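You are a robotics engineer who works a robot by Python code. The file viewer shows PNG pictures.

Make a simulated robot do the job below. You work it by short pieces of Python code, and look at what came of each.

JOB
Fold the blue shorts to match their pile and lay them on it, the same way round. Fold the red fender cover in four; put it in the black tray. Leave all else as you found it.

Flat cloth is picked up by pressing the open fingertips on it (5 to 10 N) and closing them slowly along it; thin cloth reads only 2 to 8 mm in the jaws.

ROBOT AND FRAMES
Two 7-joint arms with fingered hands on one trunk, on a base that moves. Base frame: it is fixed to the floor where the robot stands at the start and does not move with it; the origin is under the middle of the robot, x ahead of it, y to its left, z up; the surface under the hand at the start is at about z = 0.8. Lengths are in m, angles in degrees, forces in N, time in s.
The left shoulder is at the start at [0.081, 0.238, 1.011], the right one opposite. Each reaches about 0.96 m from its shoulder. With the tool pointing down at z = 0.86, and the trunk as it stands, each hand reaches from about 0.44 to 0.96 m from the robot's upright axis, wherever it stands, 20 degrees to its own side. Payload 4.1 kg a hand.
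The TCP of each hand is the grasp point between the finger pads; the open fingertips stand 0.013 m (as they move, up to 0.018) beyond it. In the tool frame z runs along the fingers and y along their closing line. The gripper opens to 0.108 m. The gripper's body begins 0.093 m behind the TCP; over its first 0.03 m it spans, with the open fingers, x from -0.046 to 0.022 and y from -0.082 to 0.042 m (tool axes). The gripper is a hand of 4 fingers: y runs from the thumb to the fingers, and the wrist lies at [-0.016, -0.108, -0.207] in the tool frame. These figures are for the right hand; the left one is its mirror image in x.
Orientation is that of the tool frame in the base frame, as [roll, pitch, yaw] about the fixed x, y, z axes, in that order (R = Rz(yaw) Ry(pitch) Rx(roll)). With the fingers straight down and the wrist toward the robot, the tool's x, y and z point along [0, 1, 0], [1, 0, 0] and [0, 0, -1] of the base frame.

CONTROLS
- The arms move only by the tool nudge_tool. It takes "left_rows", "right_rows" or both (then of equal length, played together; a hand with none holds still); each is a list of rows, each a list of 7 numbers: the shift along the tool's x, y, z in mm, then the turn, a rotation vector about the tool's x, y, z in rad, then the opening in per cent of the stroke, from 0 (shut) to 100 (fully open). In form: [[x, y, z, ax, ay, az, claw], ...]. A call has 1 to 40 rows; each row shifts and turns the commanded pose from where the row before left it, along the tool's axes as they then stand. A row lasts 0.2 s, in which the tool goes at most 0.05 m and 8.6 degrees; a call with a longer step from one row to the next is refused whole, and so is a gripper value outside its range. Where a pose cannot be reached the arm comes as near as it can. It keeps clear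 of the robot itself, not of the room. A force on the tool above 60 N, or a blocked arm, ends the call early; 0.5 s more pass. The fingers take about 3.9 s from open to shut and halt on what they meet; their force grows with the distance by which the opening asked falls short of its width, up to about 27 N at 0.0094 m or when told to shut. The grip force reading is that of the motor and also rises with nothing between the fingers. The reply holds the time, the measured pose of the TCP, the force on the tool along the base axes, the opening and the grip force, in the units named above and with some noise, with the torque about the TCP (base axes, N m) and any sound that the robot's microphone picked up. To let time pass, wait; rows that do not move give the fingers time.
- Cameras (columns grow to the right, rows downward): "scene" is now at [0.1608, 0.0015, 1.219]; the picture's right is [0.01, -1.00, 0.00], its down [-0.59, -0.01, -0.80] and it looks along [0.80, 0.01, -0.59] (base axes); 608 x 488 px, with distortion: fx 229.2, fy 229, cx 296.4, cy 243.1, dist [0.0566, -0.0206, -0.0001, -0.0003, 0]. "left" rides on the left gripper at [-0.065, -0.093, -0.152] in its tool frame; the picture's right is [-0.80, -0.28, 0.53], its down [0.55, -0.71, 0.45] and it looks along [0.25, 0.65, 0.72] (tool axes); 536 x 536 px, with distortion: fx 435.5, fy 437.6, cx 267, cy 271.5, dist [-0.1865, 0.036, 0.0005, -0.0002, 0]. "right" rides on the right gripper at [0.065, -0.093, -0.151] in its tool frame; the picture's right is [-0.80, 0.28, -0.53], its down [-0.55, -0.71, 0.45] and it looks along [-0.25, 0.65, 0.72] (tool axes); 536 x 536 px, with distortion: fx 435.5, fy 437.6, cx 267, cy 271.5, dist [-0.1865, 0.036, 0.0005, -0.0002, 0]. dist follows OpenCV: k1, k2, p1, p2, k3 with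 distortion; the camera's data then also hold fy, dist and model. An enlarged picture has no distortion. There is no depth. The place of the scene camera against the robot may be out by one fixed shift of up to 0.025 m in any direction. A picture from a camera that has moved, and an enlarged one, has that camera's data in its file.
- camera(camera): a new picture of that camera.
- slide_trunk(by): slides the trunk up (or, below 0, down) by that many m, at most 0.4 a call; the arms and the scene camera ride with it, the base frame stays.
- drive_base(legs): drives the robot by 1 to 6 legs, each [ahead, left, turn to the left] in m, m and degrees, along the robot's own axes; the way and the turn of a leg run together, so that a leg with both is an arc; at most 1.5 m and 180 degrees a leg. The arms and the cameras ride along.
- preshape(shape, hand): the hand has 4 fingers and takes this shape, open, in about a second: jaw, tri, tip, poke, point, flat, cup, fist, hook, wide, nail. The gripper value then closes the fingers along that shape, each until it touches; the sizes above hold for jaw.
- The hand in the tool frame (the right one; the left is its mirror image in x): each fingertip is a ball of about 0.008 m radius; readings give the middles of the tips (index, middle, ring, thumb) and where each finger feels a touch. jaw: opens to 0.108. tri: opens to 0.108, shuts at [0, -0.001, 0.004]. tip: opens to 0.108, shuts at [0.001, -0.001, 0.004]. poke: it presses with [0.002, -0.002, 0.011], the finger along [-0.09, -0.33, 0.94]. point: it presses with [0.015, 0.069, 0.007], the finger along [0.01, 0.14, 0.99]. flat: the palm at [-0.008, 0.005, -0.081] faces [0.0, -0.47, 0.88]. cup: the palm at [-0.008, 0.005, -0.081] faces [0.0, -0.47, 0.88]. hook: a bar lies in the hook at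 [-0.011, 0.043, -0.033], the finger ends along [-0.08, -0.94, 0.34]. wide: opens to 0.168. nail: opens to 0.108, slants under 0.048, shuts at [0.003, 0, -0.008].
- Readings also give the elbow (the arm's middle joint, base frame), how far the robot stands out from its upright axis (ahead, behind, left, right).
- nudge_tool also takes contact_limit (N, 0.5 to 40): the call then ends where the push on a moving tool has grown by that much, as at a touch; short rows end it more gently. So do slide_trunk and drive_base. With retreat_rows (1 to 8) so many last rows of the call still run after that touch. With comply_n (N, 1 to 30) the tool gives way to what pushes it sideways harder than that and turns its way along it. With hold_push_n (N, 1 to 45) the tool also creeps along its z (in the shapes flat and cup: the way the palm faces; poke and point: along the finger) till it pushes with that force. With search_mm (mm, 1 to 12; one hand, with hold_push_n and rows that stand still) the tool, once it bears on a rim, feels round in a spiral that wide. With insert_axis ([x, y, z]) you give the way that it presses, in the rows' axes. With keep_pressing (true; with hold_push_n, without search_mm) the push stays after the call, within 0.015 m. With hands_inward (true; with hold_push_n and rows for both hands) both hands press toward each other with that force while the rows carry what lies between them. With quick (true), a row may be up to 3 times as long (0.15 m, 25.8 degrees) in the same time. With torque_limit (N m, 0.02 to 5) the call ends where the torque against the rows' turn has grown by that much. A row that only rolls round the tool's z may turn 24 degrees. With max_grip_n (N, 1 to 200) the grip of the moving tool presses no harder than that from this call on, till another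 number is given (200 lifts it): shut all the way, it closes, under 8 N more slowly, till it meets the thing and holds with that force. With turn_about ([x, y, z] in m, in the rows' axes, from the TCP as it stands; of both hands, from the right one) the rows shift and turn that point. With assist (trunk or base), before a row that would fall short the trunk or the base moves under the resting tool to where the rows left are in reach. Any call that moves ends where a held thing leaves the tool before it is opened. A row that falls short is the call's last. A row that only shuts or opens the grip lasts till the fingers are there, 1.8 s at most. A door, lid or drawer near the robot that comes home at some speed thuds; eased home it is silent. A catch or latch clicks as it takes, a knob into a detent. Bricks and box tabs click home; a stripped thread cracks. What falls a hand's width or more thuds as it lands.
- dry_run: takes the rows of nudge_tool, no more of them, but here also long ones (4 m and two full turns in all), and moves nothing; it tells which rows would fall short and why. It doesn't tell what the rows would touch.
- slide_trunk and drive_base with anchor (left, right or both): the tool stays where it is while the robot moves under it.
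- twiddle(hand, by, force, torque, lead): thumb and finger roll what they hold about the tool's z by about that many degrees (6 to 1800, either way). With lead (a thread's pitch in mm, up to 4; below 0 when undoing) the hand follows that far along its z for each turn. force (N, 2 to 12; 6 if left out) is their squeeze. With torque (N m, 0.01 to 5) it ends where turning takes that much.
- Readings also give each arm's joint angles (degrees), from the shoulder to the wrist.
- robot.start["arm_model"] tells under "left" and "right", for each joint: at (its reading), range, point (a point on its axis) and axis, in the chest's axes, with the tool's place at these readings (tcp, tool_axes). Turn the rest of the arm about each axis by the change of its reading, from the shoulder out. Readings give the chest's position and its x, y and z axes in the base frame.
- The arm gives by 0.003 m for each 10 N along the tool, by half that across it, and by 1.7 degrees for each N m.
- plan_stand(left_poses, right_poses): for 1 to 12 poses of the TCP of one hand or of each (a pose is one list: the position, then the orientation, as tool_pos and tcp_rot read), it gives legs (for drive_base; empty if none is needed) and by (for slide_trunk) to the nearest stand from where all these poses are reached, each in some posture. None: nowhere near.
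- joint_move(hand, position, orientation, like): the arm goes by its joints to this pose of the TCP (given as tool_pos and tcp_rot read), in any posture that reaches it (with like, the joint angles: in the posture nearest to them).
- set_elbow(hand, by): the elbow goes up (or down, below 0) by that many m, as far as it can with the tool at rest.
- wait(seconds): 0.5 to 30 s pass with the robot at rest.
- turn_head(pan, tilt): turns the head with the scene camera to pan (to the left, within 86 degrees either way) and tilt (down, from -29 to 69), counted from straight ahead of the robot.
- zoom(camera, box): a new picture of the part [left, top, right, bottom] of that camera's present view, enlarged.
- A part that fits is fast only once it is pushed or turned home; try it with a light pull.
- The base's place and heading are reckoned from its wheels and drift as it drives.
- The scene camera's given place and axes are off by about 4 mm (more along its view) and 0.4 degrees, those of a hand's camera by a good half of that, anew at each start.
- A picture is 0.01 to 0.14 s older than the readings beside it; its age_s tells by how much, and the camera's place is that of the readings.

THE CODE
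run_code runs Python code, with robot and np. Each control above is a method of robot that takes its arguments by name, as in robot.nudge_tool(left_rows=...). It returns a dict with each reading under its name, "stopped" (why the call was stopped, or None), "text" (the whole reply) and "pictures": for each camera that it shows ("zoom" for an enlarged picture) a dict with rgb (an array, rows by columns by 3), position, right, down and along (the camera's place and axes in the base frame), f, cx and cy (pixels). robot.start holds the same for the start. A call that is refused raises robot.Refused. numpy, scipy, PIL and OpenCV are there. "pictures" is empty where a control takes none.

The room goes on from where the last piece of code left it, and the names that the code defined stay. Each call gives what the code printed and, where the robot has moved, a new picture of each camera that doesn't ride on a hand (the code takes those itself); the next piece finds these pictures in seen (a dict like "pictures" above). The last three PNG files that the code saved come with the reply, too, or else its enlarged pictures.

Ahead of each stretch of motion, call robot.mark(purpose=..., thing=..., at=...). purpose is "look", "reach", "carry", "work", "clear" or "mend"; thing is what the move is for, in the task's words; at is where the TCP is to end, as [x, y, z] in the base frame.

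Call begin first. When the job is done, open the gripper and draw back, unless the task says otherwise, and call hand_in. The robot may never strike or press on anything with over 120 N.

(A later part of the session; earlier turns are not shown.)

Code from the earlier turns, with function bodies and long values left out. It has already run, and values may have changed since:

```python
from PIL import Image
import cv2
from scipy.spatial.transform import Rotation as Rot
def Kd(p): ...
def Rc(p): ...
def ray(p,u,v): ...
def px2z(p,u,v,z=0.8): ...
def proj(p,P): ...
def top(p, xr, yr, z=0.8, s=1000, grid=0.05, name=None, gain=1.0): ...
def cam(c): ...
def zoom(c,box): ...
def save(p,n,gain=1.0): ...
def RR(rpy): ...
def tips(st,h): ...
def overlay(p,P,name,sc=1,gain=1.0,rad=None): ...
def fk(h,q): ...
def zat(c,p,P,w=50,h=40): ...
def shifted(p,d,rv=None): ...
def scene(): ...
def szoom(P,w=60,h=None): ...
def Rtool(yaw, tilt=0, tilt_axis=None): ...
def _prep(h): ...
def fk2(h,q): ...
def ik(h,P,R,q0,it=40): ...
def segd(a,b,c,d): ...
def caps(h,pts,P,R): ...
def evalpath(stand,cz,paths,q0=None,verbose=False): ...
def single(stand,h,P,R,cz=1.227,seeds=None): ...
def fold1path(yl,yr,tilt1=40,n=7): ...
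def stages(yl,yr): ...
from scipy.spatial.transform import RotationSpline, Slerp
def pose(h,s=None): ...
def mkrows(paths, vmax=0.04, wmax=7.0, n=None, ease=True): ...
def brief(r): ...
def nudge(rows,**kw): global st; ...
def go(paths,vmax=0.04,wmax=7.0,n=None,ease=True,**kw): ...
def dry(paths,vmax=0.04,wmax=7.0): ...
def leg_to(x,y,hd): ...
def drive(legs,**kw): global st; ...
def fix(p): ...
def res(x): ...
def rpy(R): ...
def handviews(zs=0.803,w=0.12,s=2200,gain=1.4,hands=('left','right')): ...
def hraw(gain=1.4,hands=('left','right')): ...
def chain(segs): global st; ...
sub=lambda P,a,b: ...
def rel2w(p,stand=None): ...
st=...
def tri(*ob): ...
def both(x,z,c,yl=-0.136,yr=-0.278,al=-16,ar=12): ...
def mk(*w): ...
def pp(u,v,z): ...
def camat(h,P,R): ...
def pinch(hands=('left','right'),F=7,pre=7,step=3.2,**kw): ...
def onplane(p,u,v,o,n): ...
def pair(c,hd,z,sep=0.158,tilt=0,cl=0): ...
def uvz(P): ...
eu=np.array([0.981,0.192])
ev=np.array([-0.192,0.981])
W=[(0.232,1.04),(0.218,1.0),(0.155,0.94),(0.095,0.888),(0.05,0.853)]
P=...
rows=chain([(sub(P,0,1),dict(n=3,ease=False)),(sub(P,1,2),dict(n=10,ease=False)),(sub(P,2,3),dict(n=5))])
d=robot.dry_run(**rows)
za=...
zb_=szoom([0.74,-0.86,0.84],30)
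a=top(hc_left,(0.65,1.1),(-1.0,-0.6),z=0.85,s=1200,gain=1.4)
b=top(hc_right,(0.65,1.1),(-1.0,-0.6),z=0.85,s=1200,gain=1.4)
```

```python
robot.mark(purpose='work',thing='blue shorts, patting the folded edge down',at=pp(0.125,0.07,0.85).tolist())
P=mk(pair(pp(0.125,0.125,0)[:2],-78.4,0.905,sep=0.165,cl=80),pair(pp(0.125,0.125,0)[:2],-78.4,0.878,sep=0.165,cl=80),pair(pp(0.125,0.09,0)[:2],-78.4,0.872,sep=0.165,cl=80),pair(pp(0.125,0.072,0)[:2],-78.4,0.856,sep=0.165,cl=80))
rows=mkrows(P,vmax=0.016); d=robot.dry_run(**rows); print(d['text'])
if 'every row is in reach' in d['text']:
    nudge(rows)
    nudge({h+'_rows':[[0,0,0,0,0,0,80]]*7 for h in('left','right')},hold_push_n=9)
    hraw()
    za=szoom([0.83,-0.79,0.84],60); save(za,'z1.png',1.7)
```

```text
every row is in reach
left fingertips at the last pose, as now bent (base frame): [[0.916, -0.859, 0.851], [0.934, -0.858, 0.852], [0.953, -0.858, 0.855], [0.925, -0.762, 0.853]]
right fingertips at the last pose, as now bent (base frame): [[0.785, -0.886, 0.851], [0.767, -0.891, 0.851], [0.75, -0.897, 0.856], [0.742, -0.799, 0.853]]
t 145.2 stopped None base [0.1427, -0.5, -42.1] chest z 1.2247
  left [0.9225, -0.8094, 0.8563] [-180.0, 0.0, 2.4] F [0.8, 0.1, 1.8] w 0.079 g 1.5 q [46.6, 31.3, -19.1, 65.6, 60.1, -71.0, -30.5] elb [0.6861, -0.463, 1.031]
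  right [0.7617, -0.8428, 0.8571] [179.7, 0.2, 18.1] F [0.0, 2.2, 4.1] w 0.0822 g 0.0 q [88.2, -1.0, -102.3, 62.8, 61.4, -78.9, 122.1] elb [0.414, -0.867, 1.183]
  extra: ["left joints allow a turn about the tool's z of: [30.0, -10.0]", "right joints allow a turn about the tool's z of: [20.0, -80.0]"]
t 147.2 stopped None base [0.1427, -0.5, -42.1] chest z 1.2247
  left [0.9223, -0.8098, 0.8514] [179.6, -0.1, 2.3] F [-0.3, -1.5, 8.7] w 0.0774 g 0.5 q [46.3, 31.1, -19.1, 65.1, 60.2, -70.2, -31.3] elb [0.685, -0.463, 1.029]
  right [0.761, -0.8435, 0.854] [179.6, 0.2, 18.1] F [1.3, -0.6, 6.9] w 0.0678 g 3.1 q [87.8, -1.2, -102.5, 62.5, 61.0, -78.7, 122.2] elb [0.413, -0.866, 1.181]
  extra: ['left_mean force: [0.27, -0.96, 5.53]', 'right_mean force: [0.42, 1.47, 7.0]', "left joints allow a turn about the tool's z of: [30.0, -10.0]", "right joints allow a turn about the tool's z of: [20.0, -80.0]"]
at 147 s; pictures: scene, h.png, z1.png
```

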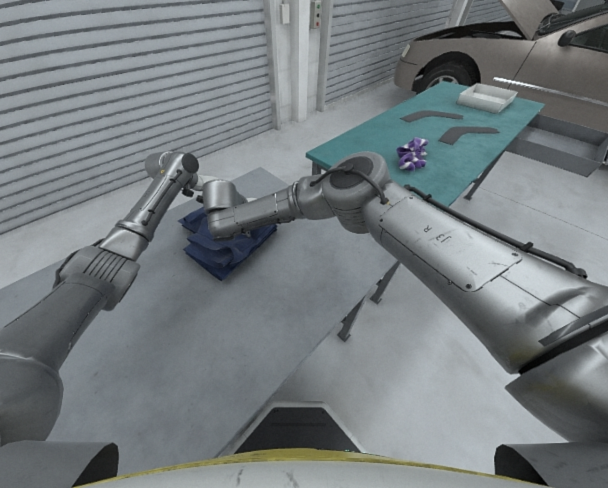

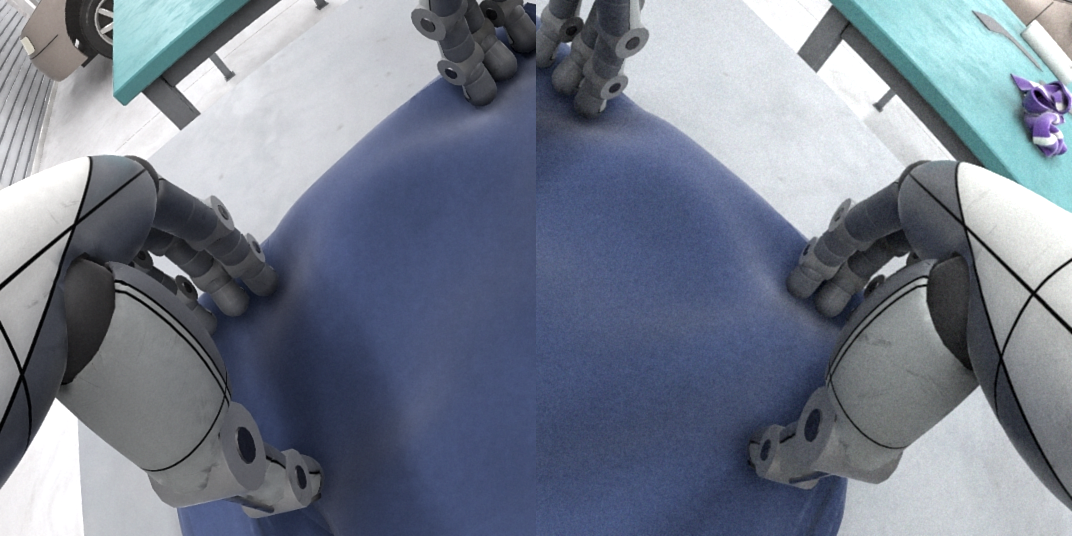

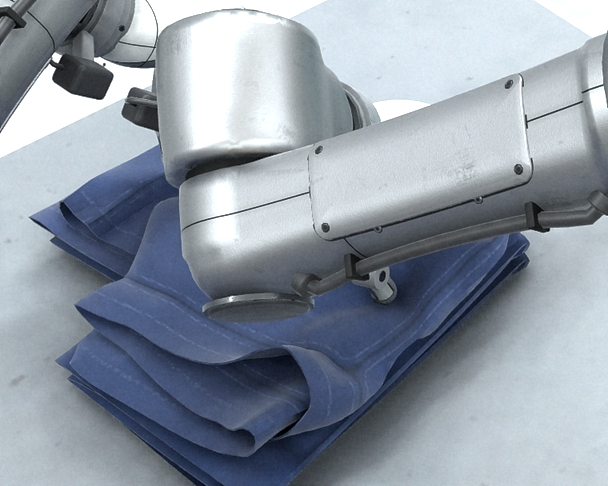

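```python
robot.mark(purpose='clear',thing='blue shorts',at=[0.76,-0.72,1.0])
P=dict(left=[(pose('left')[0]+[0,0,0.05],Rtool(-87),80),([0.88,-0.70,0.99],Rtool(-75),90)],
       right=[(pose('right')[0]+[0,0,0.05],Rtool(-71),80),([0.66,-0.86,1.0],Rtool(-45),90)])
rows=mkrows(P,vmax=0.035); d=robot.dry_run(**rows); print(d['text'])
if 'every row is in reach' in d['text']:
    nudge(rows)
    hraw()
    za=szoom([0.83,-0.79,0.84],60); save(za,'z1.png',1.7)
```

```text
every row is in reach
left fingertips at the last pose, as now bent (base frame): [[0.883, -0.749, 0.982], [0.901, -0.743, 0.983], [0.918, -0.734, 0.986], [0.873, -0.657, 0.985]]
right fingertips at the last pose, as now bent (base frame): [[0.695, -0.884, 0.993], [0.683, -0.896, 0.993], [0.668, -0.906, 0.997], [0.63, -0.835, 0.994]]
t 150.0 stopped None base [0.1427, -0.5, -42.0] chest z 1.2249
  left [0.8802, -0.7016, 0.9871] [-179.4, -0.1, 15.2] F [0.1, 0.1, 1.0] w 0.1005 g 0.1 q [35.5, 43.3, -8.9, 102.6, 57.6, -88.0, -2.1] elb [0.692, -0.352, 1.025]
  right [0.6599, -0.8601, 0.9974] [-179.6, -0.3, 44.8] F [-0.9, 0.5, 1.0] w 0.0963 g 0.0 q [97.3, 29.0, -96.8, 109.0, 55.6, -76.2, 113.1] elb [0.32, -1.008, 1.305]
  extra: ["left joints allow a turn about the tool's z of: [170.0, -80.0]", "right joints allow a turn about the tool's z of: [90.0, -70.0]"]
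at 150 s; pictures: scene, h.png, z1.png
```

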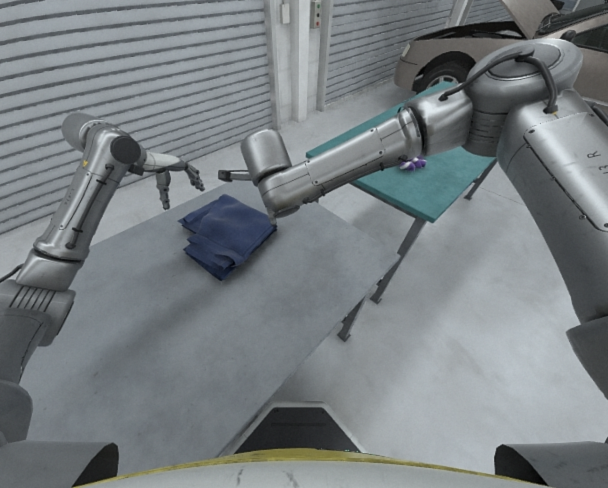

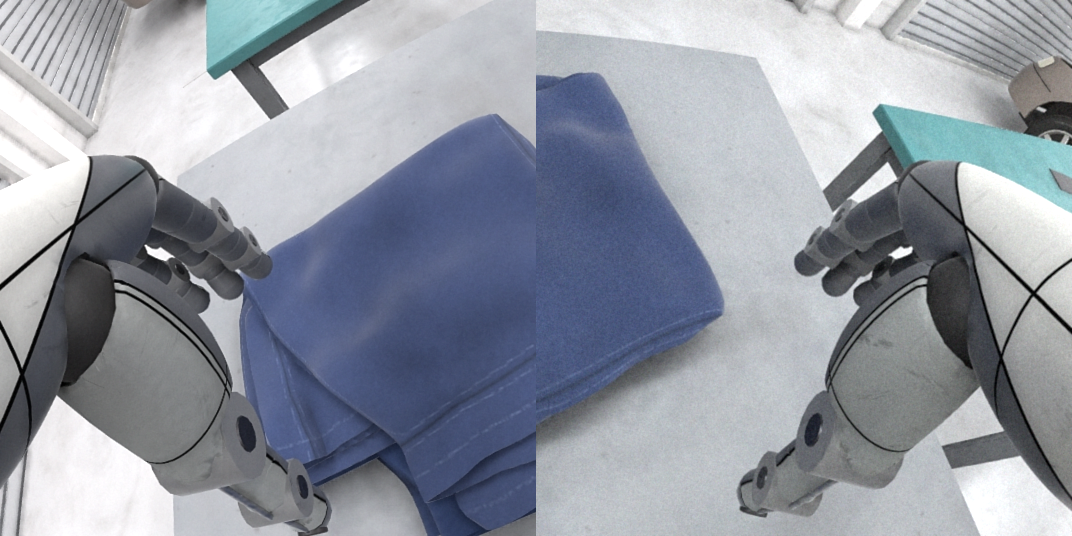

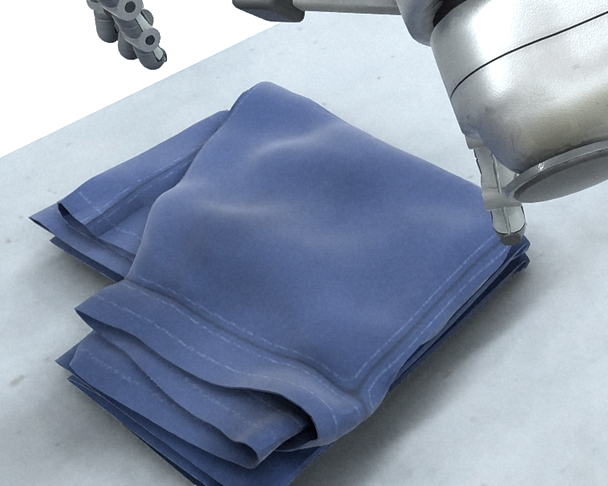

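```python
zl=zoom('left',[220,100,536,416]); zl2=zoom('left',[236,300,536,536])
for n,ob in dict(fold_far=[(za,262,82),(hc_right,596-536,72)],fold_near=[(hc_left,497,114),(hc_right,723-536,312)],waist_far_top=[(za,75,308),(hc_left,430,502)],waist_far_2=[(za,71,360),(hc_left,470,522)]).items():
    P_,e=tri(*ob); print(n,P_,e,uvz(P_))
for n,(u,v,z) in dict(hem_low=(28,218,0.826),hem_up=(57,203,0.845),pile_hem=(50,240,0.813),pile_W=(56,361,0.82),waist_near_top=(335,443,0.85),waist_near_2=(252,467,0.84)).items(): print(n,uvz(px2z(za,u,v,z)))
save(zl2,'z2.png',1.7)
s6=scene(); im=top(s6,(0.6,1.1),(-1.05,-0.55),z=0.84,s=1300,grid=0.05,gain=1.5)
pts=np.array([pp(0,0,0),pp(0.275,0,0),pp(0.3,0.19,0),pp(0.19,0.19,0),pp(0.19,0.275,0),pp(0,0.275,0)])
cv2.polylines(im,[np.stack([(-0.55-pts[:,1])*1300,(1.1-pts[:,0])*1300],1).astype(np.int32)],True,(0,255,0),1); Image.fromarray(im).save('t.png')
```

```text
fold_far [ 1.0267 -0.8702  0.8238] [1.8, 1.3] [ 0.298 -0.007  0.824]
fold_near [ 0.7262 -0.9051  0.8634] [3.9, 4.2] [-0.004  0.017  0.863]
waist_far_top [ 0.8535 -0.6423  0.8648] [0.3, 0.3] [0.172 0.25  0.865]
waist_far_2 [ 0.8367 -0.6253  0.8428] [2.9, 2.9] [0.159 0.27  0.843]
hem_low [0.313 0.205 0.826]
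hem_up [0.287 0.19  0.845]
pile_hem [0.296 0.204 0.813]
pile_W [0.188 0.272 0.82 ]
waist_near_top [-0.028  0.218  0.85 ]
waist_near_2 [0.006 0.256 0.84 ]
at 150 s; pictures: z2.png, t.png
```

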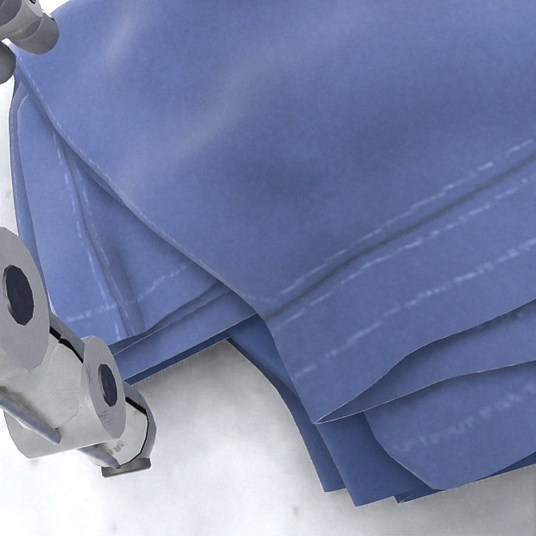

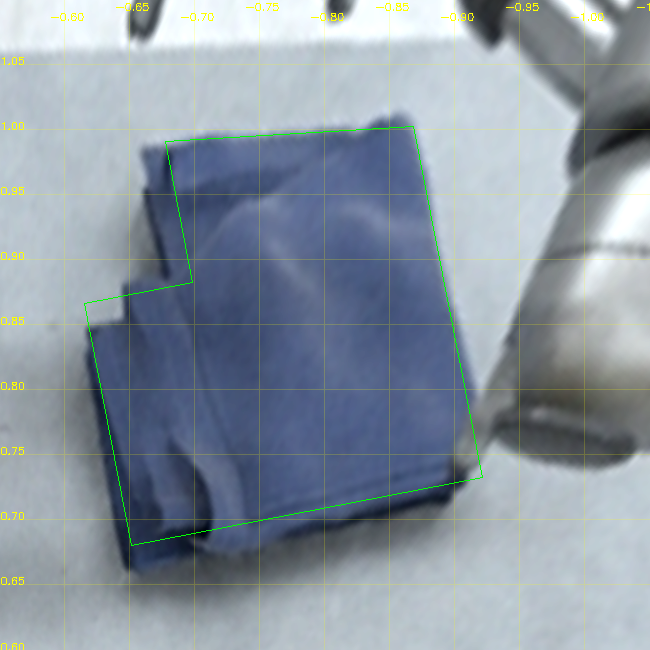

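```python
robot.mark(purpose='work',thing='blue shorts, smoothing the waistband',at=pp(0.092,0.25,0.842).tolist())
P=dict(left=[([0.87,-0.55,1.03],Rtool(-60),100),([0.82,-0.43,1.06],Rtool(-50),100),([0.815,-0.42,1.06],Rtool(-50),100)],
       right=[([0.73,-0.77,0.96],Rtool(-12),100),(pp(0.085,0.222,0.895),Rtool(16),100),(pp(0.085,0.23,0.848),Rtool(16),100)])
rows=mkrows(P,vmax=0.035,wmax=8); d=robot.dry_run(**rows); print(d['text'])
if 'every row is in reach' in d['text']:
    nudge(rows)
    R0=pose('right')[1]; dd=(R0.T@np.r_[0.004*ev+0.0012*eu,0]*1000).tolist()
    nudge(dict(right_rows=[[0,0,0,0,0,0,100]]*5+[[dd[0],dd[1],0,0,0,0,100]]*5),hold_push_n=5)
    robot.mark(purpose='clear',thing='blue shorts',at=[0.62,-0.76,1.05])
    go(dict(right=[(pose('right')[0]+[0,0.003,0.06],Rtool(14),100),([0.60,-0.76,1.06],Rtool(-25),100)]),vmax=0.04,wmax=8)
    hraw()
    za=szoom([0.83,-0.79,0.84],60); save(za,'z1.png',1.7)
```

```text
every row is in reach
left fingertips at the last pose, as now bent (base frame): [[0.844, -0.469, 1.055], [0.858, -0.458, 1.056], [0.873, -0.446, 1.06], [0.784, -0.373, 1.057]]
right fingertips at the last pose, as now bent (base frame): [[0.823, -0.655, 0.842], [0.829, -0.673, 0.843], [0.834, -0.689, 0.848], [0.72, -0.701, 0.845]]
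t 153.3 stopped None base [0.1427, -0.5, -42.0] chest z 1.2247
  left [0.8149, -0.4204, 1.0597] [179.9, 0.2, 40.0] F [0.6, -0.1, -0.2] w 0.1056 g 0.1 q [-3.4, 60.0, 32.0, 133.6, 70.6, -94.8, 17.5] elb [0.593, -0.12, 1.046]
  right [0.7728, -0.6786, 0.8489] [179.5, 0.2, 106.1] F [-2.3, -0.8, 6.9] w 0.105 g 0.0 q [88.8, 3.2, -105.1, 75.8, 53.9, -30.9, 60.5] elb [0.405, -0.892, 1.194]
  extra: ["left joints allow a turn about the tool's z of: [210.0, -130.0]", "right joints allow a turn about the tool's z of: [60.0, -10.0]"]
t 155.8 stopped None base [0.1427, -0.5, -42.1] chest z 1.2246
  left [0.8148, -0.4208, 1.0599] [179.9, 0.2, 40.0] F [0.6, -0.5, -0.2] w 0.1056 g 0.0 q [-3.4, 60.0, 32.0, 133.6, 70.6, -94.8, 17.5] elb [0.593, -0.12, 1.046]
  right [0.7746, -0.6596, 0.8491] [179.4, 0.3, 105.7] F [-1.1, -1.8, 4.8] w 0.103 g 0.0 q [88.7, 1.2, -104.4, 75.1, 52.9, -32.5, 61.9] elb [0.409, -0.88, 1.189]
  extra: ["right joints allow a turn about the tool's z of: [60.0, -10.0]"]
rows 11
t 158.6 stopped None base [0.1427, -0.5, -42.1] chest z 1.2244
  left [0.8152, -0.4205, 1.0597] [179.9, 0.2, 40.0] F [0.1, 0.7, -0.3] w 0.1056 g 0.1 q [-3.4, 60.0, 32.1, 133.6, 70.7, -94.8, 17.5] elb [0.593, -0.12, 1.046]
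  right [0.6019, -0.7595, 1.0605] [-179.7, 0.1, 65.6] F [-0.2, 0.8, 0.6] w 0.1037 g 0.1 q [105.5, 31.9, -93.6, 126.0, 57.5, -73.0, 108.3] elb [0.308, -1.0, 1.365]
  extra: ["right joints allow a turn about the tool's z of: [90.0, -60.0]"]
at 159 s; pictures: scene, h.png, z1.png
```

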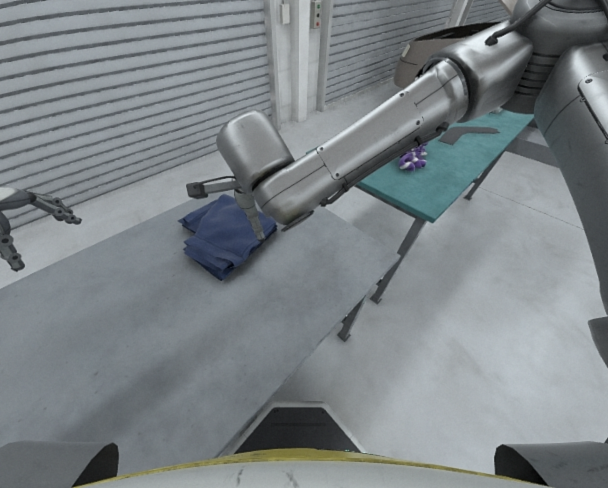

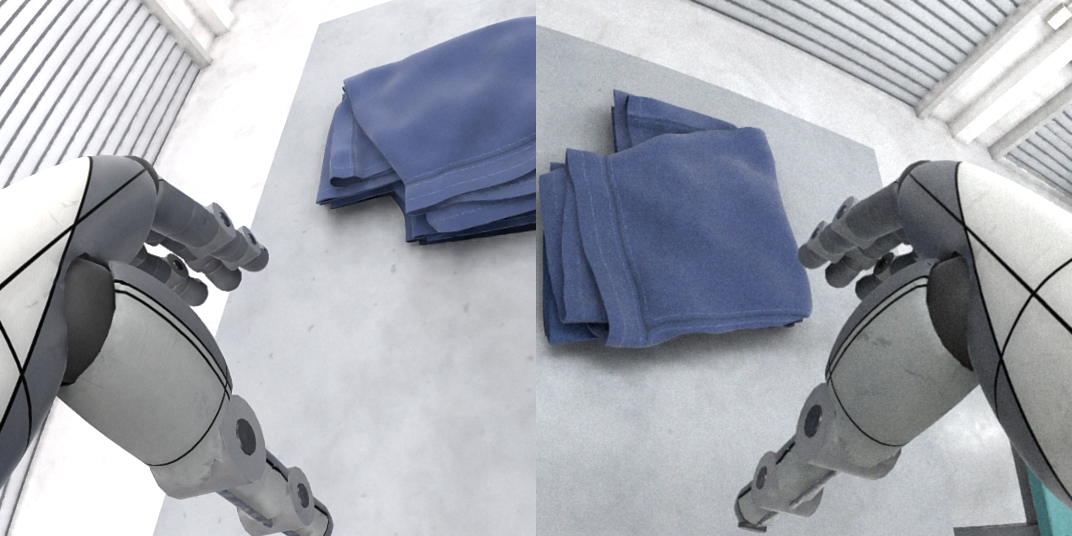

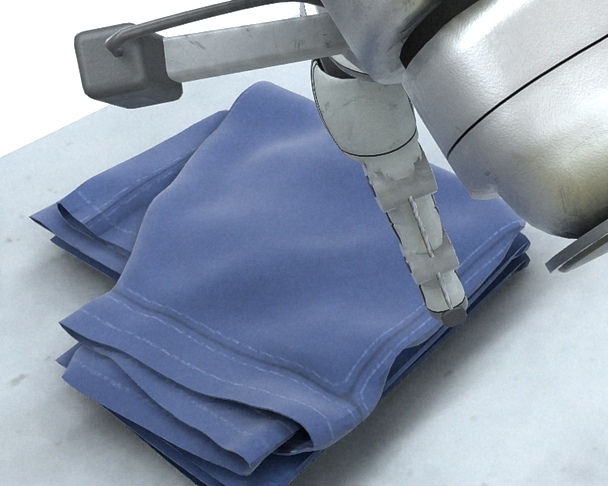

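```python
robot.mark(purpose='reach',thing='red fender cover',at=[0.5,0.3,1.08])
hd=st['robot x, y, heading'][2]
P=dict(left=[(rel2w([0.5,0.36,1.08]),Rtool(-20+hd),100)],right=[(rel2w([0.5,-0.2,1.08]),Rtool(22+hd),100)])
rows=mkrows(P,vmax=0.045,wmax=8); d=robot.dry_run(**rows); print(d['text'])
if 'every row is in reach' in d['text']:
    nudge(rows)
    drive([leg_to(-0.04,0.2,0)])
    hraw()
    za=szoom([0.5,0.32,0.83],85); save(za,'z1.png',1.6)
    s7=scene(); top(s7,(0.25,1.15),(-0.3,0.8),z=0.81,s=900,grid=0.05,name='t.png',gain=1.3);
```

```text
right hand would fall short: row 8, 9 (row 8: joint 3, 4 at its end (1 is at the shoulder); short by 0.032 m and 0.0 degrees; another posture of the arm reaches the last pose; with assist the robot looks for a place from which the rows are in reach)
left fingertips at the last pose, as now bent (base frame): [[0.775, -0.626, 1.076], [0.792, -0.619, 1.075], [0.809, -0.61, 1.08], [0.733, -0.511, 1.078]]
right fingertips at the last pose, as now bent (base frame): [[0.439, -0.996, 1.076], [0.434, -1.014, 1.076], [0.428, -1.03, 1.079], [0.319, -0.969, 1.079]]
at 159 s; pictures: scene
```

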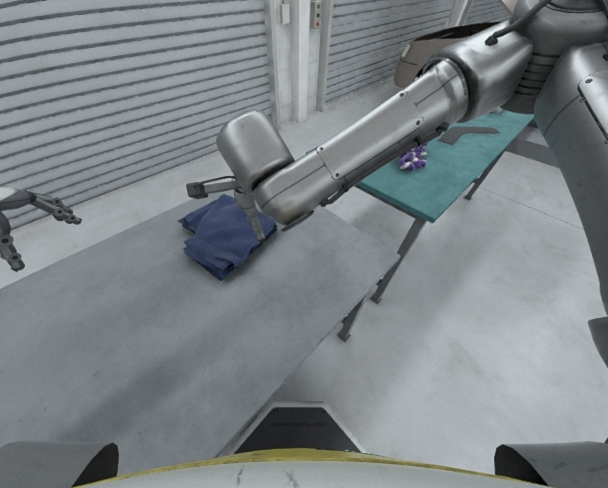

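```python
P=dict(left=[(rel2w([0.58,0.33,1.06]),Rtool(-20+hd),100)],right=[(rel2w([0.6,-0.1,1.06]),Rtool(22+hd),100)])
rows=mkrows(P,vmax=0.045,wmax=8); d=robot.dry_run(**rows); print(d['text'])
if 'every row is in reach' in d['text']:
    nudge(rows)
    drive([leg_to(-0.05,0.2,0)])
    hraw()
    za=szoom([0.5,0.32,0.83],85); save(za,'z1.png',1.6)
    s7=scene(); top(s7,(0.25,1.15),(-0.3,0.8),z=0.81,s=900,grid=0.05,name='t.png',gain=1.3);
```

```text
every row is in reach
left fingertips at the last pose, as now bent (base frame): [[0.814, -0.702, 1.056], [0.831, -0.695, 1.055], [0.848, -0.686, 1.06], [0.772, -0.587, 1.058]]
right fingertips at the last pose, as now bent (base frame): [[0.581, -0.99, 1.056], [0.575, -1.008, 1.056], [0.569, -1.024, 1.059], [0.461, -0.962, 1.058]]
t 160.7 stopped None base [0.1427, -0.5, -42.1] chest z 1.225
  left [0.7936, -0.6444, 1.06] [-179.7, -0.3, 27.8] F [0.8, 0.1, 0.4] w 0.1056 g 0.1 q [30.2, 56.2, -8.2, 128.5, 60.5, -93.4, 28.2] elb [0.698, -0.271, 1.064]
  right [0.5195, -0.9769, 1.0602] [-179.5, 0.1, 69.5] F [-0.2, 1.2, 0.9] w 0.1037 g 0.0 q [97.9, 63.9, -99.1, 129.5, 54.7, -54.2, 80.5] elb [0.113, -1.096, 1.357]
  extra: ["left joints allow a turn about the tool's z of: [210.0, -120.0]", "right joints allow a turn about the tool's z of: [110.0, -40.0]"]
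t 165.0 stopped None base [-0.0425, 0.1885, 0.5] chest z 1.225
  left [0.5326, 0.5173, 1.0599] [-179.8, -0.2, 70.3] F [0.9, 0.5, 0.6] w 0.1056 g 0.0 q [30.1, 56.1, -8.2, 128.5, 60.4, -93.3, 28.2] elb [0.21, 0.728, 1.064]
  right [0.5549, 0.0876, 1.0604] [-179.5, 0.1, 111.9] F [-0.3, -0.6, 0.5] w 0.1037 g 0.1 q [97.9, 63.8, -99.1, 129.5, 54.7, -54.2, 80.6] elb [0.336, -0.275, 1.357]
at 165 s; pictures: scene, h.png, z1.png, t.png
```

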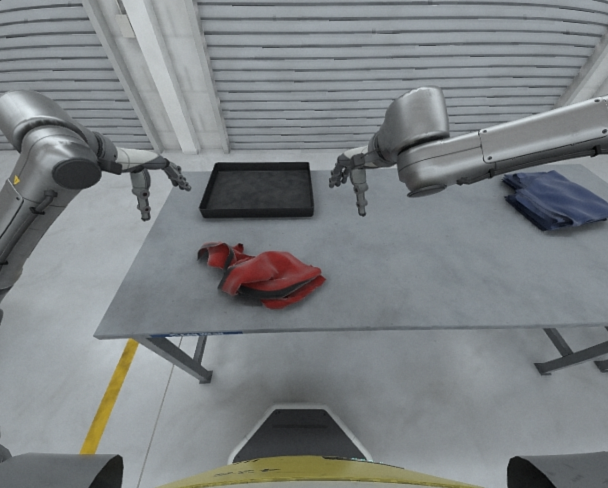

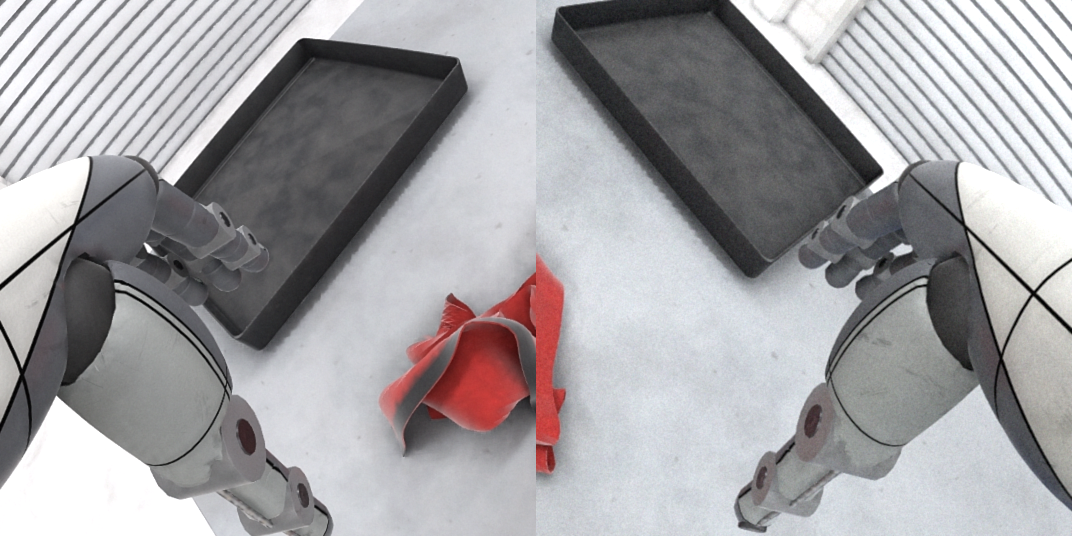

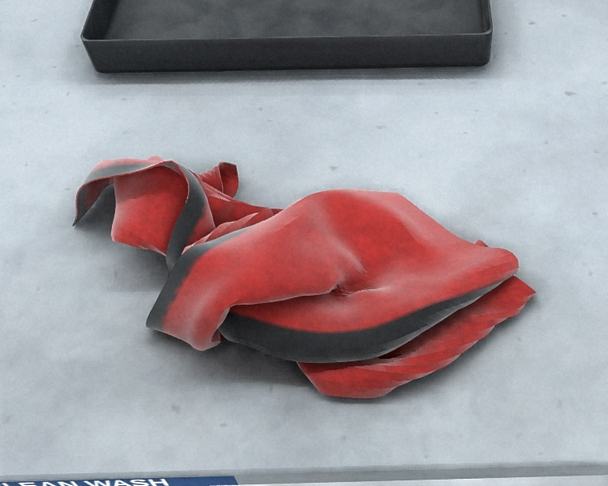

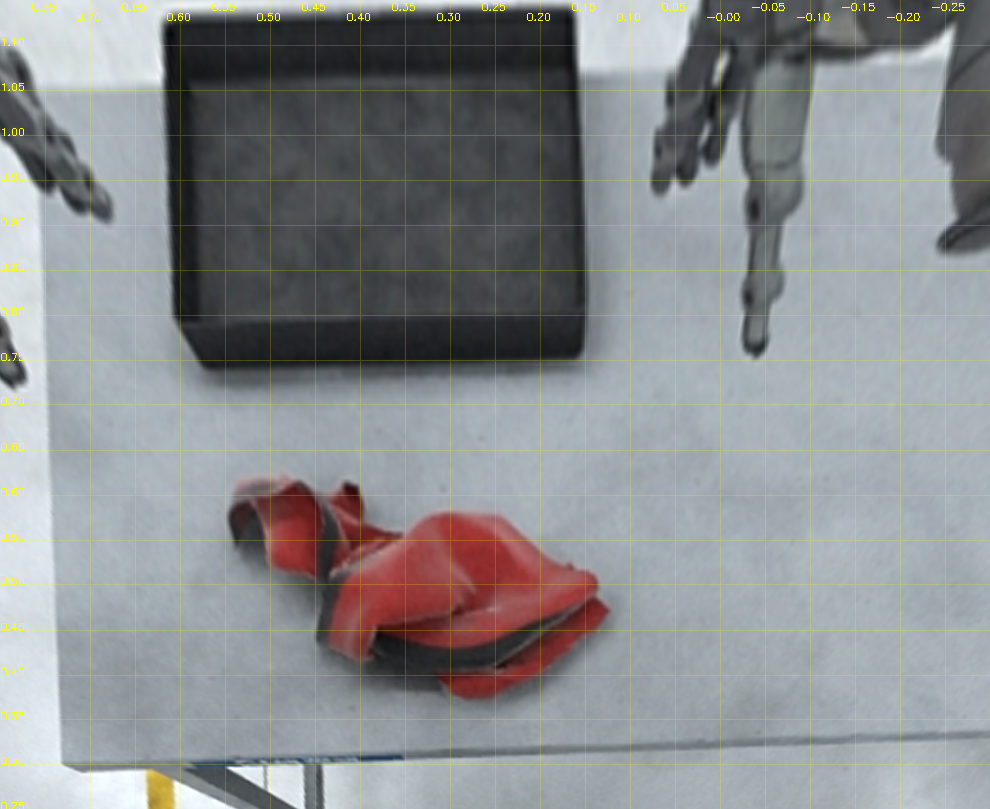

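```python
z1=szoom([0.55,0.47,0.84],36); save(z1,'z1.png',1.7)
z2=szoom([0.45,0.25,0.83],48); save(z2,'z2.png',1.7)
zl=zoom('left',[336,270,536,470]); zr=zoom('right',[0,300,180,480])
Image.fromarray(np.clip(np.hstack([zl['rgb'],zr['rgb']])*1.5,0,255).astype(np.uint8)).save('hz.png')
```

```text
at 165 s; pictures: z1.png, z2.png, hz.png
```

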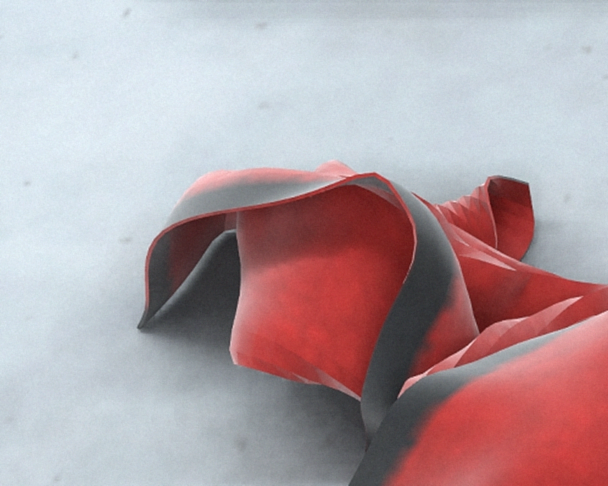

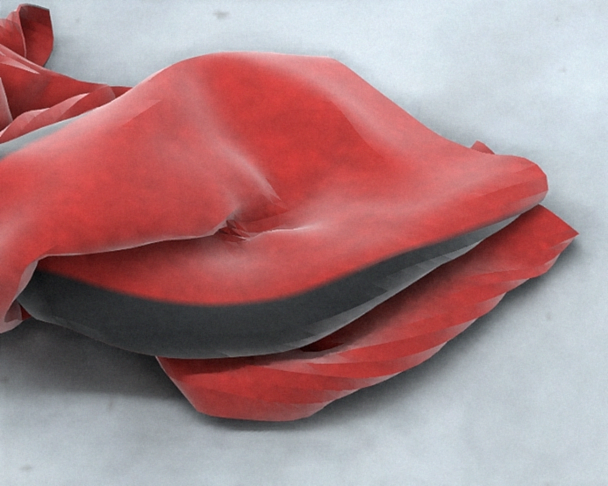

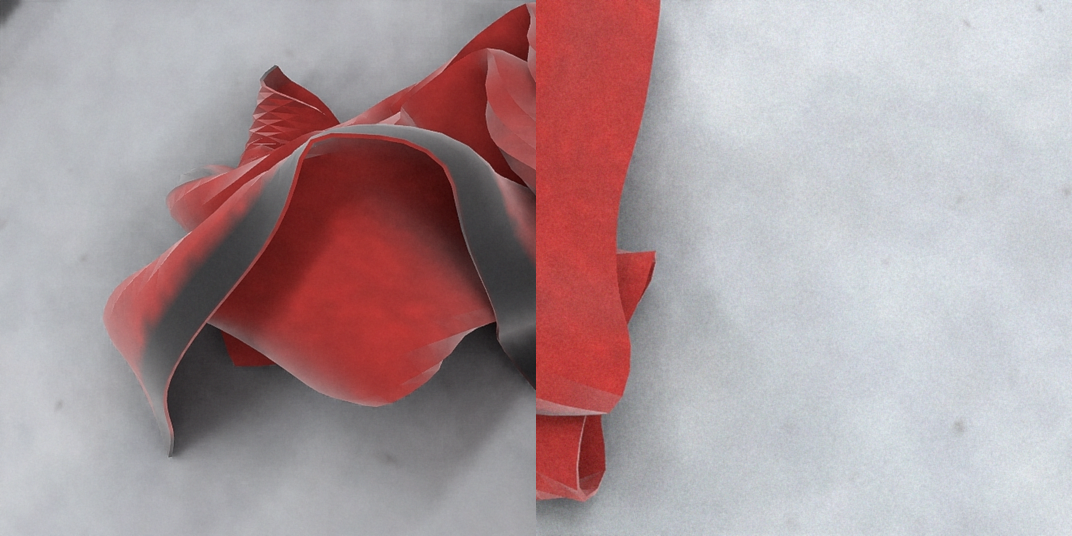

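```python
def curve3d(pa,pts,pb,poly):
    poly=np.array(poly,float); s=np.linspace(0,len(poly)-1,120)
    D=np.stack([np.interp(s,np.arange(len(poly)),poly[:,i]) for i in(0,1)],1); out=[]
    rb=np.array([ray(pb,*q) for q in D]); base=np.array(pb['position'])-pa['position']
    for uv in pts:
        n=np.cross(ray(pa,*uv),base); n/=np.linalg.norm(n); e=rb@n
        ks=[k for k in range(len(e)-1) if e[k]*e[k+1]<=0] or [int(np.abs(e).argmin())]
        out.append([tri((pa,*uv),(pb,*D[k]))[0].round(3).tolist() for k in ks]); print(uv,out[-1])
    return out
print('A',tri((z1,139,328),(zl,171,457)))
print('lobe',tri((z1,235,363),(zl,385,405)), 'far curl',tri((z1,495,178),(zl,275,67)))
curve3d(z1,[(147,305),(147,280),(147,255),(160,232),(190,218),(240,208),(290,198),(340,183)],zl,[(171,457),(170,430),(167,400),(175,370),(205,325),(240,283),(280,225),(298,170),(310,140),(345,132),(400,140),(445,165),(460,215),(490,310)]);
curve3d(z1,[(175,290),(200,260),(225,233)],zl,[(171,457),(155,410),(130,365),(105,325),(110,295),(150,262),(190,232)]);
```

```text
A (array([0.533 , 0.5373, 0.8126]), [2.4, 2.6])
lobe (array([0.4855, 0.474 , 0.8591]), [1.8, 2.2]) far curl (array([0.5844, 0.4022, 0.8448]), [4.5, 4.6])
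(147, 305) [[0.535, 0.53, 0.826]]
(147, 280) [[0.534, 0.524, 0.842]]
(147, 255) [[0.533, 0.518, 0.859]]
(160, 232) [[0.532, 0.508, 0.874]]
(190, 218) [[0.531, 0.495, 0.883], [0.464, 0.448, 0.968]]
(240, 208) [[0.529, 0.474, 0.891], [0.475, 0.439, 0.959]]
(290, 198) [[0.53, 0.455, 0.896], [0.486, 0.429, 0.95]]
(340, 183) [[0.535, 0.439, 0.897], [0.504, 0.421, 0.936]]
(175, 290) [[0.552, 0.528, 0.812]]
(200, 260) [[0.568, 0.524, 0.81]]
(225, 233) [[0.586, 0.52, 0.805]]
at 165 s; pictures: none, as the robot has not moved
```

```python
curve3d(z1,[(232,345),(238,310),(241,280),(239,250),(237,215)],zl,[(385,405),(345,398),(300,375),(255,346),(210,322)]);
curve3d(z1,[(260,370),(300,381),(340,392),(360,398)],zl,[(385,405),(420,385),(445,355),(465,330),(495,322)]);
print(px2z(zl,235,365,0.803).round(3),px2z(zl,275,365,0.803).round(3))
```

```text
(232, 345) [[0.501, 0.482, 0.849]]
(238, 310) [[0.518, 0.485, 0.846]]
(241, 280) [[0.532, 0.488, 0.845]]
(239, 250) [[0.542, 0.49, 0.85]]
(237, 215) [[0.538, 0.487, 0.871]]
(260, 370) [[0.482, 0.463, 0.862]]
(300, 381) [[0.483, 0.452, 0.852]]
(340, 392) [[0.485, 0.441, 0.842]]
(360, 398) [[0.481, 0.433, 0.845]]
[0.54  0.497 0.803] [0.529 0.487 0.803]
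at 165 s; pictures: none, as the robot has not moved
```

```python
def Rzy(z,y):
    z=np.array(z,float); z/=np.linalg.norm(z); y=np.array(y,float); y-=z*(y@z); y/=np.linalg.norm(y); return np.stack([np.cross(y,z),y,z],1)
def dirv(az,el): return np.array([np.cos(np.radians(el))*np.cos(np.radians(az)),np.cos(np.radians(el))*np.sin(np.radians(az)),np.sin(np.radians(el))])
RA=Rzy(dirv(-25,-30),dirv(65,6)); GA=np.array([0.556,0.527,0.843])
robot.mark(purpose='reach',thing='red fender cover, left corner',at=GA.tolist())
Rm=Slerp([0,1],Rot.from_matrix([pose('left')[1],RA]))(0.75).as_matrix()
P=dict(left=[(GA-0.1*RA[:,2]+[0,0.01,0.05],Rm,50),(GA-0.06*RA[:,2],RA,32)])
rows=mkrows(P,vmax=0.035,wmax=8); d=robot.dry_run(**rows,); print(d['text'])
w=evalpath(st['robot x, y, heading'],1.225,dict(left=[(p,R) for p,R,c in P['left']]+[(GA,RA)]),None,True)
```

```text
every row is in reach
left fingertips at the last pose, as now bent (base frame): [[0.544, 0.599, 0.884], [0.538, 0.605, 0.868], [0.526, 0.612, 0.854], [0.479, 0.497, 0.861]]
0 left [-11.  28.   3. 135.  12. -59.  70.] e0.000 elbow [-0.02  0.61  0.89] body 0.21
1 left [-11.   6.   0. 122. -13. -44.  87.] e0.000 elbow [-0.02  0.47  0.85] body 0.07
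2 left [ -6.   5.  -2. 111. -20. -39.  93.] e0.000 elbow [0.02 0.46 0.84] body 0.08
at 165 s; pictures: scene
```

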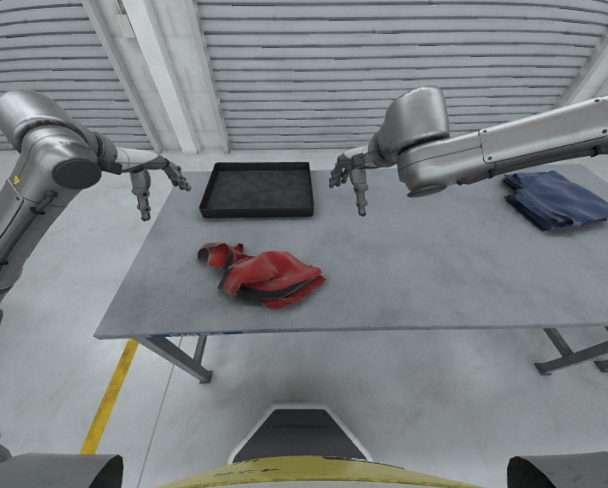

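```python
nudge(rows,max_grip_n=200)
p=cam('left'); hc_left=p
Tg=GA+np.array(st['left_fingertips'])@RA.T
overlay(p,Tg,'h.png',sc=1.6,gain=1.4,rad=0.008)
z1b=szoom([0.53,0.5,0.85],40); overlay(z1b,Tg,'z1.png',gain=1.6,rad=0.008)
print(Tg.round(3))
```

```text
t 169.3 stopped None base [-0.0426, 0.1885, 0.4] chest z 1.225
  left [0.509, 0.5498, 0.873] [171.3, 59.5, 144.9] F [1.6, -0.4, 2.3] w 0.0352 g 0.1 q [-10.1, 1.4, 3.4, 122.5, -9.8, -44.5, 79.1] elb [-0.014, 0.439, 0.842]
  right [0.5551, 0.0867, 1.0601] [-179.5, 0.1, 111.9] F [-1.3, -0.8, 0.2] w 0.1037 g 0.1 q [97.9, 63.7, -99.1, 129.4, 54.8, -54.2, 80.5] elb [0.336, -0.275, 1.357]
  extra: ["left joints allow a turn about the tool's z of: [320.0, -40.0]"]
[[0.574 0.545 0.849]
 [0.567 0.55  0.835]
 [0.557 0.558 0.821]
 [0.546 0.504 0.838]]
at 169 s; pictures: scene, h.png, z1.png
```

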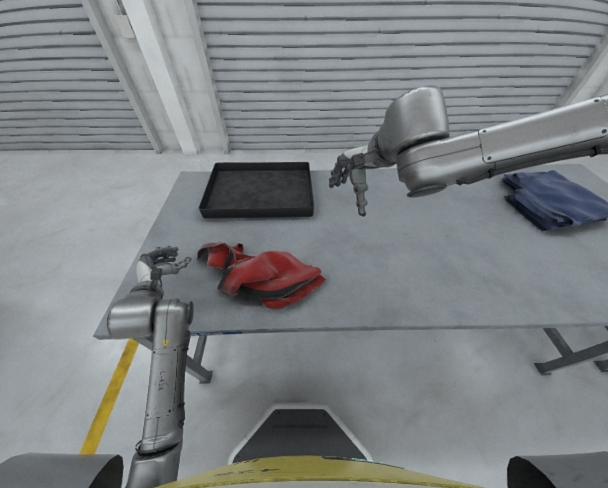

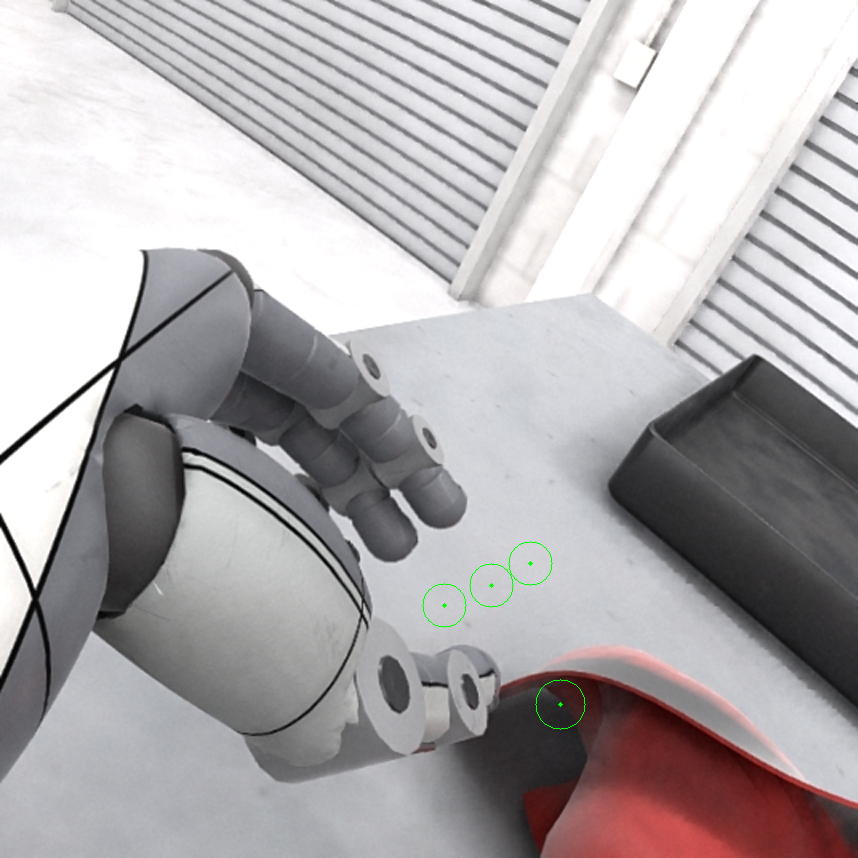

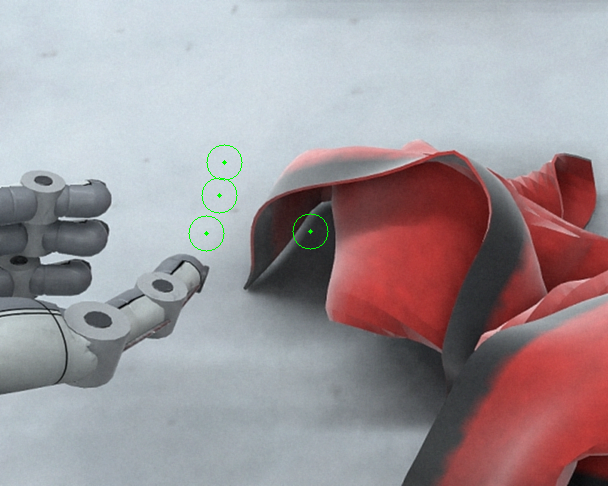

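```python
GA2=GA+[0.002,-0.003,-0.002]
P=dict(left=[(GA2-0.03*RA[:,2]+[0,-0.005,-0.003],RA,32),(GA2,RA,30),(GA2+0.002*RA[:,1],RA,0)])
rows=chain([(sub(P,0,2),dict(vmax=0.016)),(sub(P,2,3),dict(n=7,ease=False))]); rows['left_rows']+=[[0,0,0,0,0,0,0]]*2
nudge(rows,max_grip_n=22)
print(st['left_fingertips'])
hraw(hands=('left',))
z1b=szoom([0.53,0.5,0.85],40); save(z1b,'z1.png',1.6)
```

```text
t 175.0 stopped None base [-0.0426, 0.1885, 0.4] chest z 1.225
  left [0.5587, 0.5256, 0.8412] [170.6, 59.8, 144.4] F [0.2, 0.6, 2.2] w 0.0042 g 21.7 q [-6.2, 11.7, -7.6, 109.3, -25.4, -39.5, 105.5] elb [0.011, 0.502, 0.848]
  right [0.5551, 0.0868, 1.0601] [-179.5, 0.1, 111.9] F [-1.4, 0.5, 0.3] w 0.1037 g 0.2 q [97.9, 63.7, -99.1, 129.4, 54.8, -54.2, 80.5] elb [0.336, -0.275, 1.357]
  extra: ['left_mean force: [0.33, 0.6, 2.28]', 'right_mean force: [-1.36, 0.49, 0.26]', "left joints allow a turn about the tool's z of: [320.0, -100.0]"]
[[-0.0078, 0.0104, 0.0037], [0.0102, 0.0075, 0.0028], [0.0284, 0.0062, 0.0], [-0.002, -0.0038, 0.0014]]
at 175 s; pictures: scene, h.png, z1.png
```

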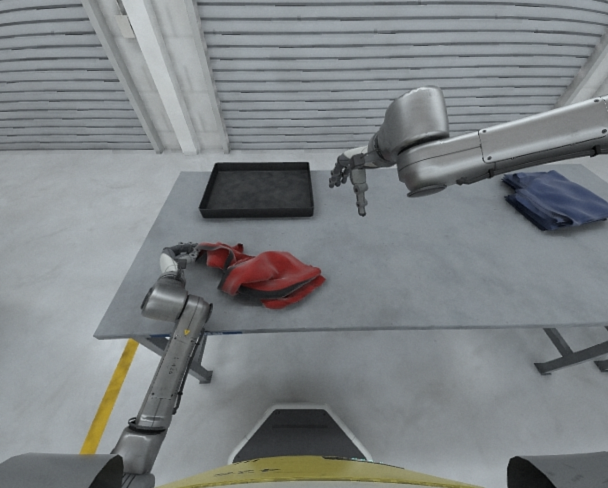

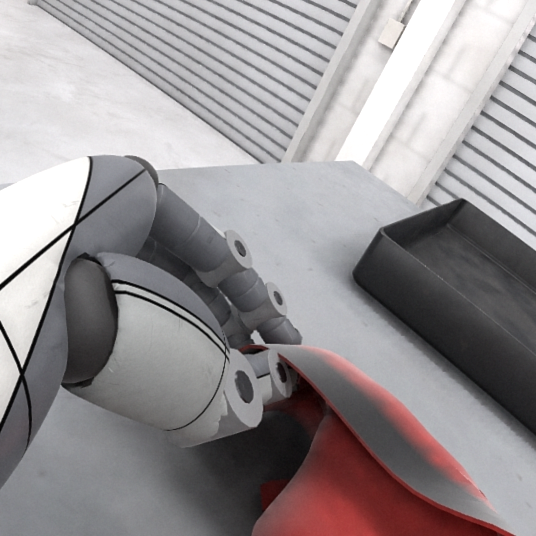

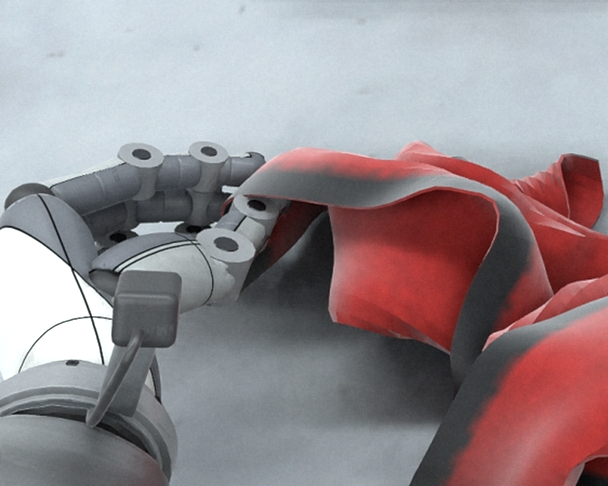

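```python
robot.mark(purpose='work',thing='red fender cover, lifting it by a corner to open it out',at=[0.53,0.44,1.55])
def rollx(R,a,axis=[1,0,0]): return Rot.from_rotvec(np.radians(a)*np.array(axis,float)/np.linalg.norm(axis)).as_matrix()@R
R1=rollx(RA,35); R2=Rzy(dirv(0,-15),[0,0,1]); R3=Rzy(dirv(0,5),[0,-0.6,0.8])
P=dict(left=[([0.55,0.525,0.93],R1,0),([0.54,0.48,1.15],R2,0),([0.53,0.44,1.55],R3,0)])
rows=mkrows(P,vmax=0.035,wmax=8); d=robot.dry_run(**rows); print(d['text'])
if 'every row is in reach' in d['text']:
    nudge(rows,max_grip_n=200)
    hraw()
    za=szoom([0.52,0.4,1.1],150); save(za,'z1.png',1.6)
```

```text
every row is in reach
left fingertips at the last pose, as now bent (base frame): [[0.535, 0.428, 1.554], [0.534, 0.443, 1.563], [0.53, 0.459, 1.572], [0.533, 0.44, 1.547]]
t 181.8 stopped None base [-0.0426, 0.1885, 0.4] chest z 1.2242
  left [0.5321, 0.4403, 1.5496] [83.8, -36.9, 93.6] F [1.4, 0.3, 0.5] w 0.0 g 26.4 q [58.5, 81.0, -24.1, 127.5, -5.0, -35.3, 52.6] elb [0.208, 0.77, 1.2671]
  right [0.5552, 0.0871, 1.0602] [-179.5, 0.1, 111.9] F [0.0, -0.1, 0.2] w 0.1037 g 0.0 q [98.0, 63.8, -99.0, 129.5, 54.9, -54.2, 80.5] elb [0.336, -0.275, 1.357]
  extra: ["left joints allow a turn about the tool's z of: [40.0, -160.0]"]
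at 183 s; pictures: scene, h.png, z1.png
```

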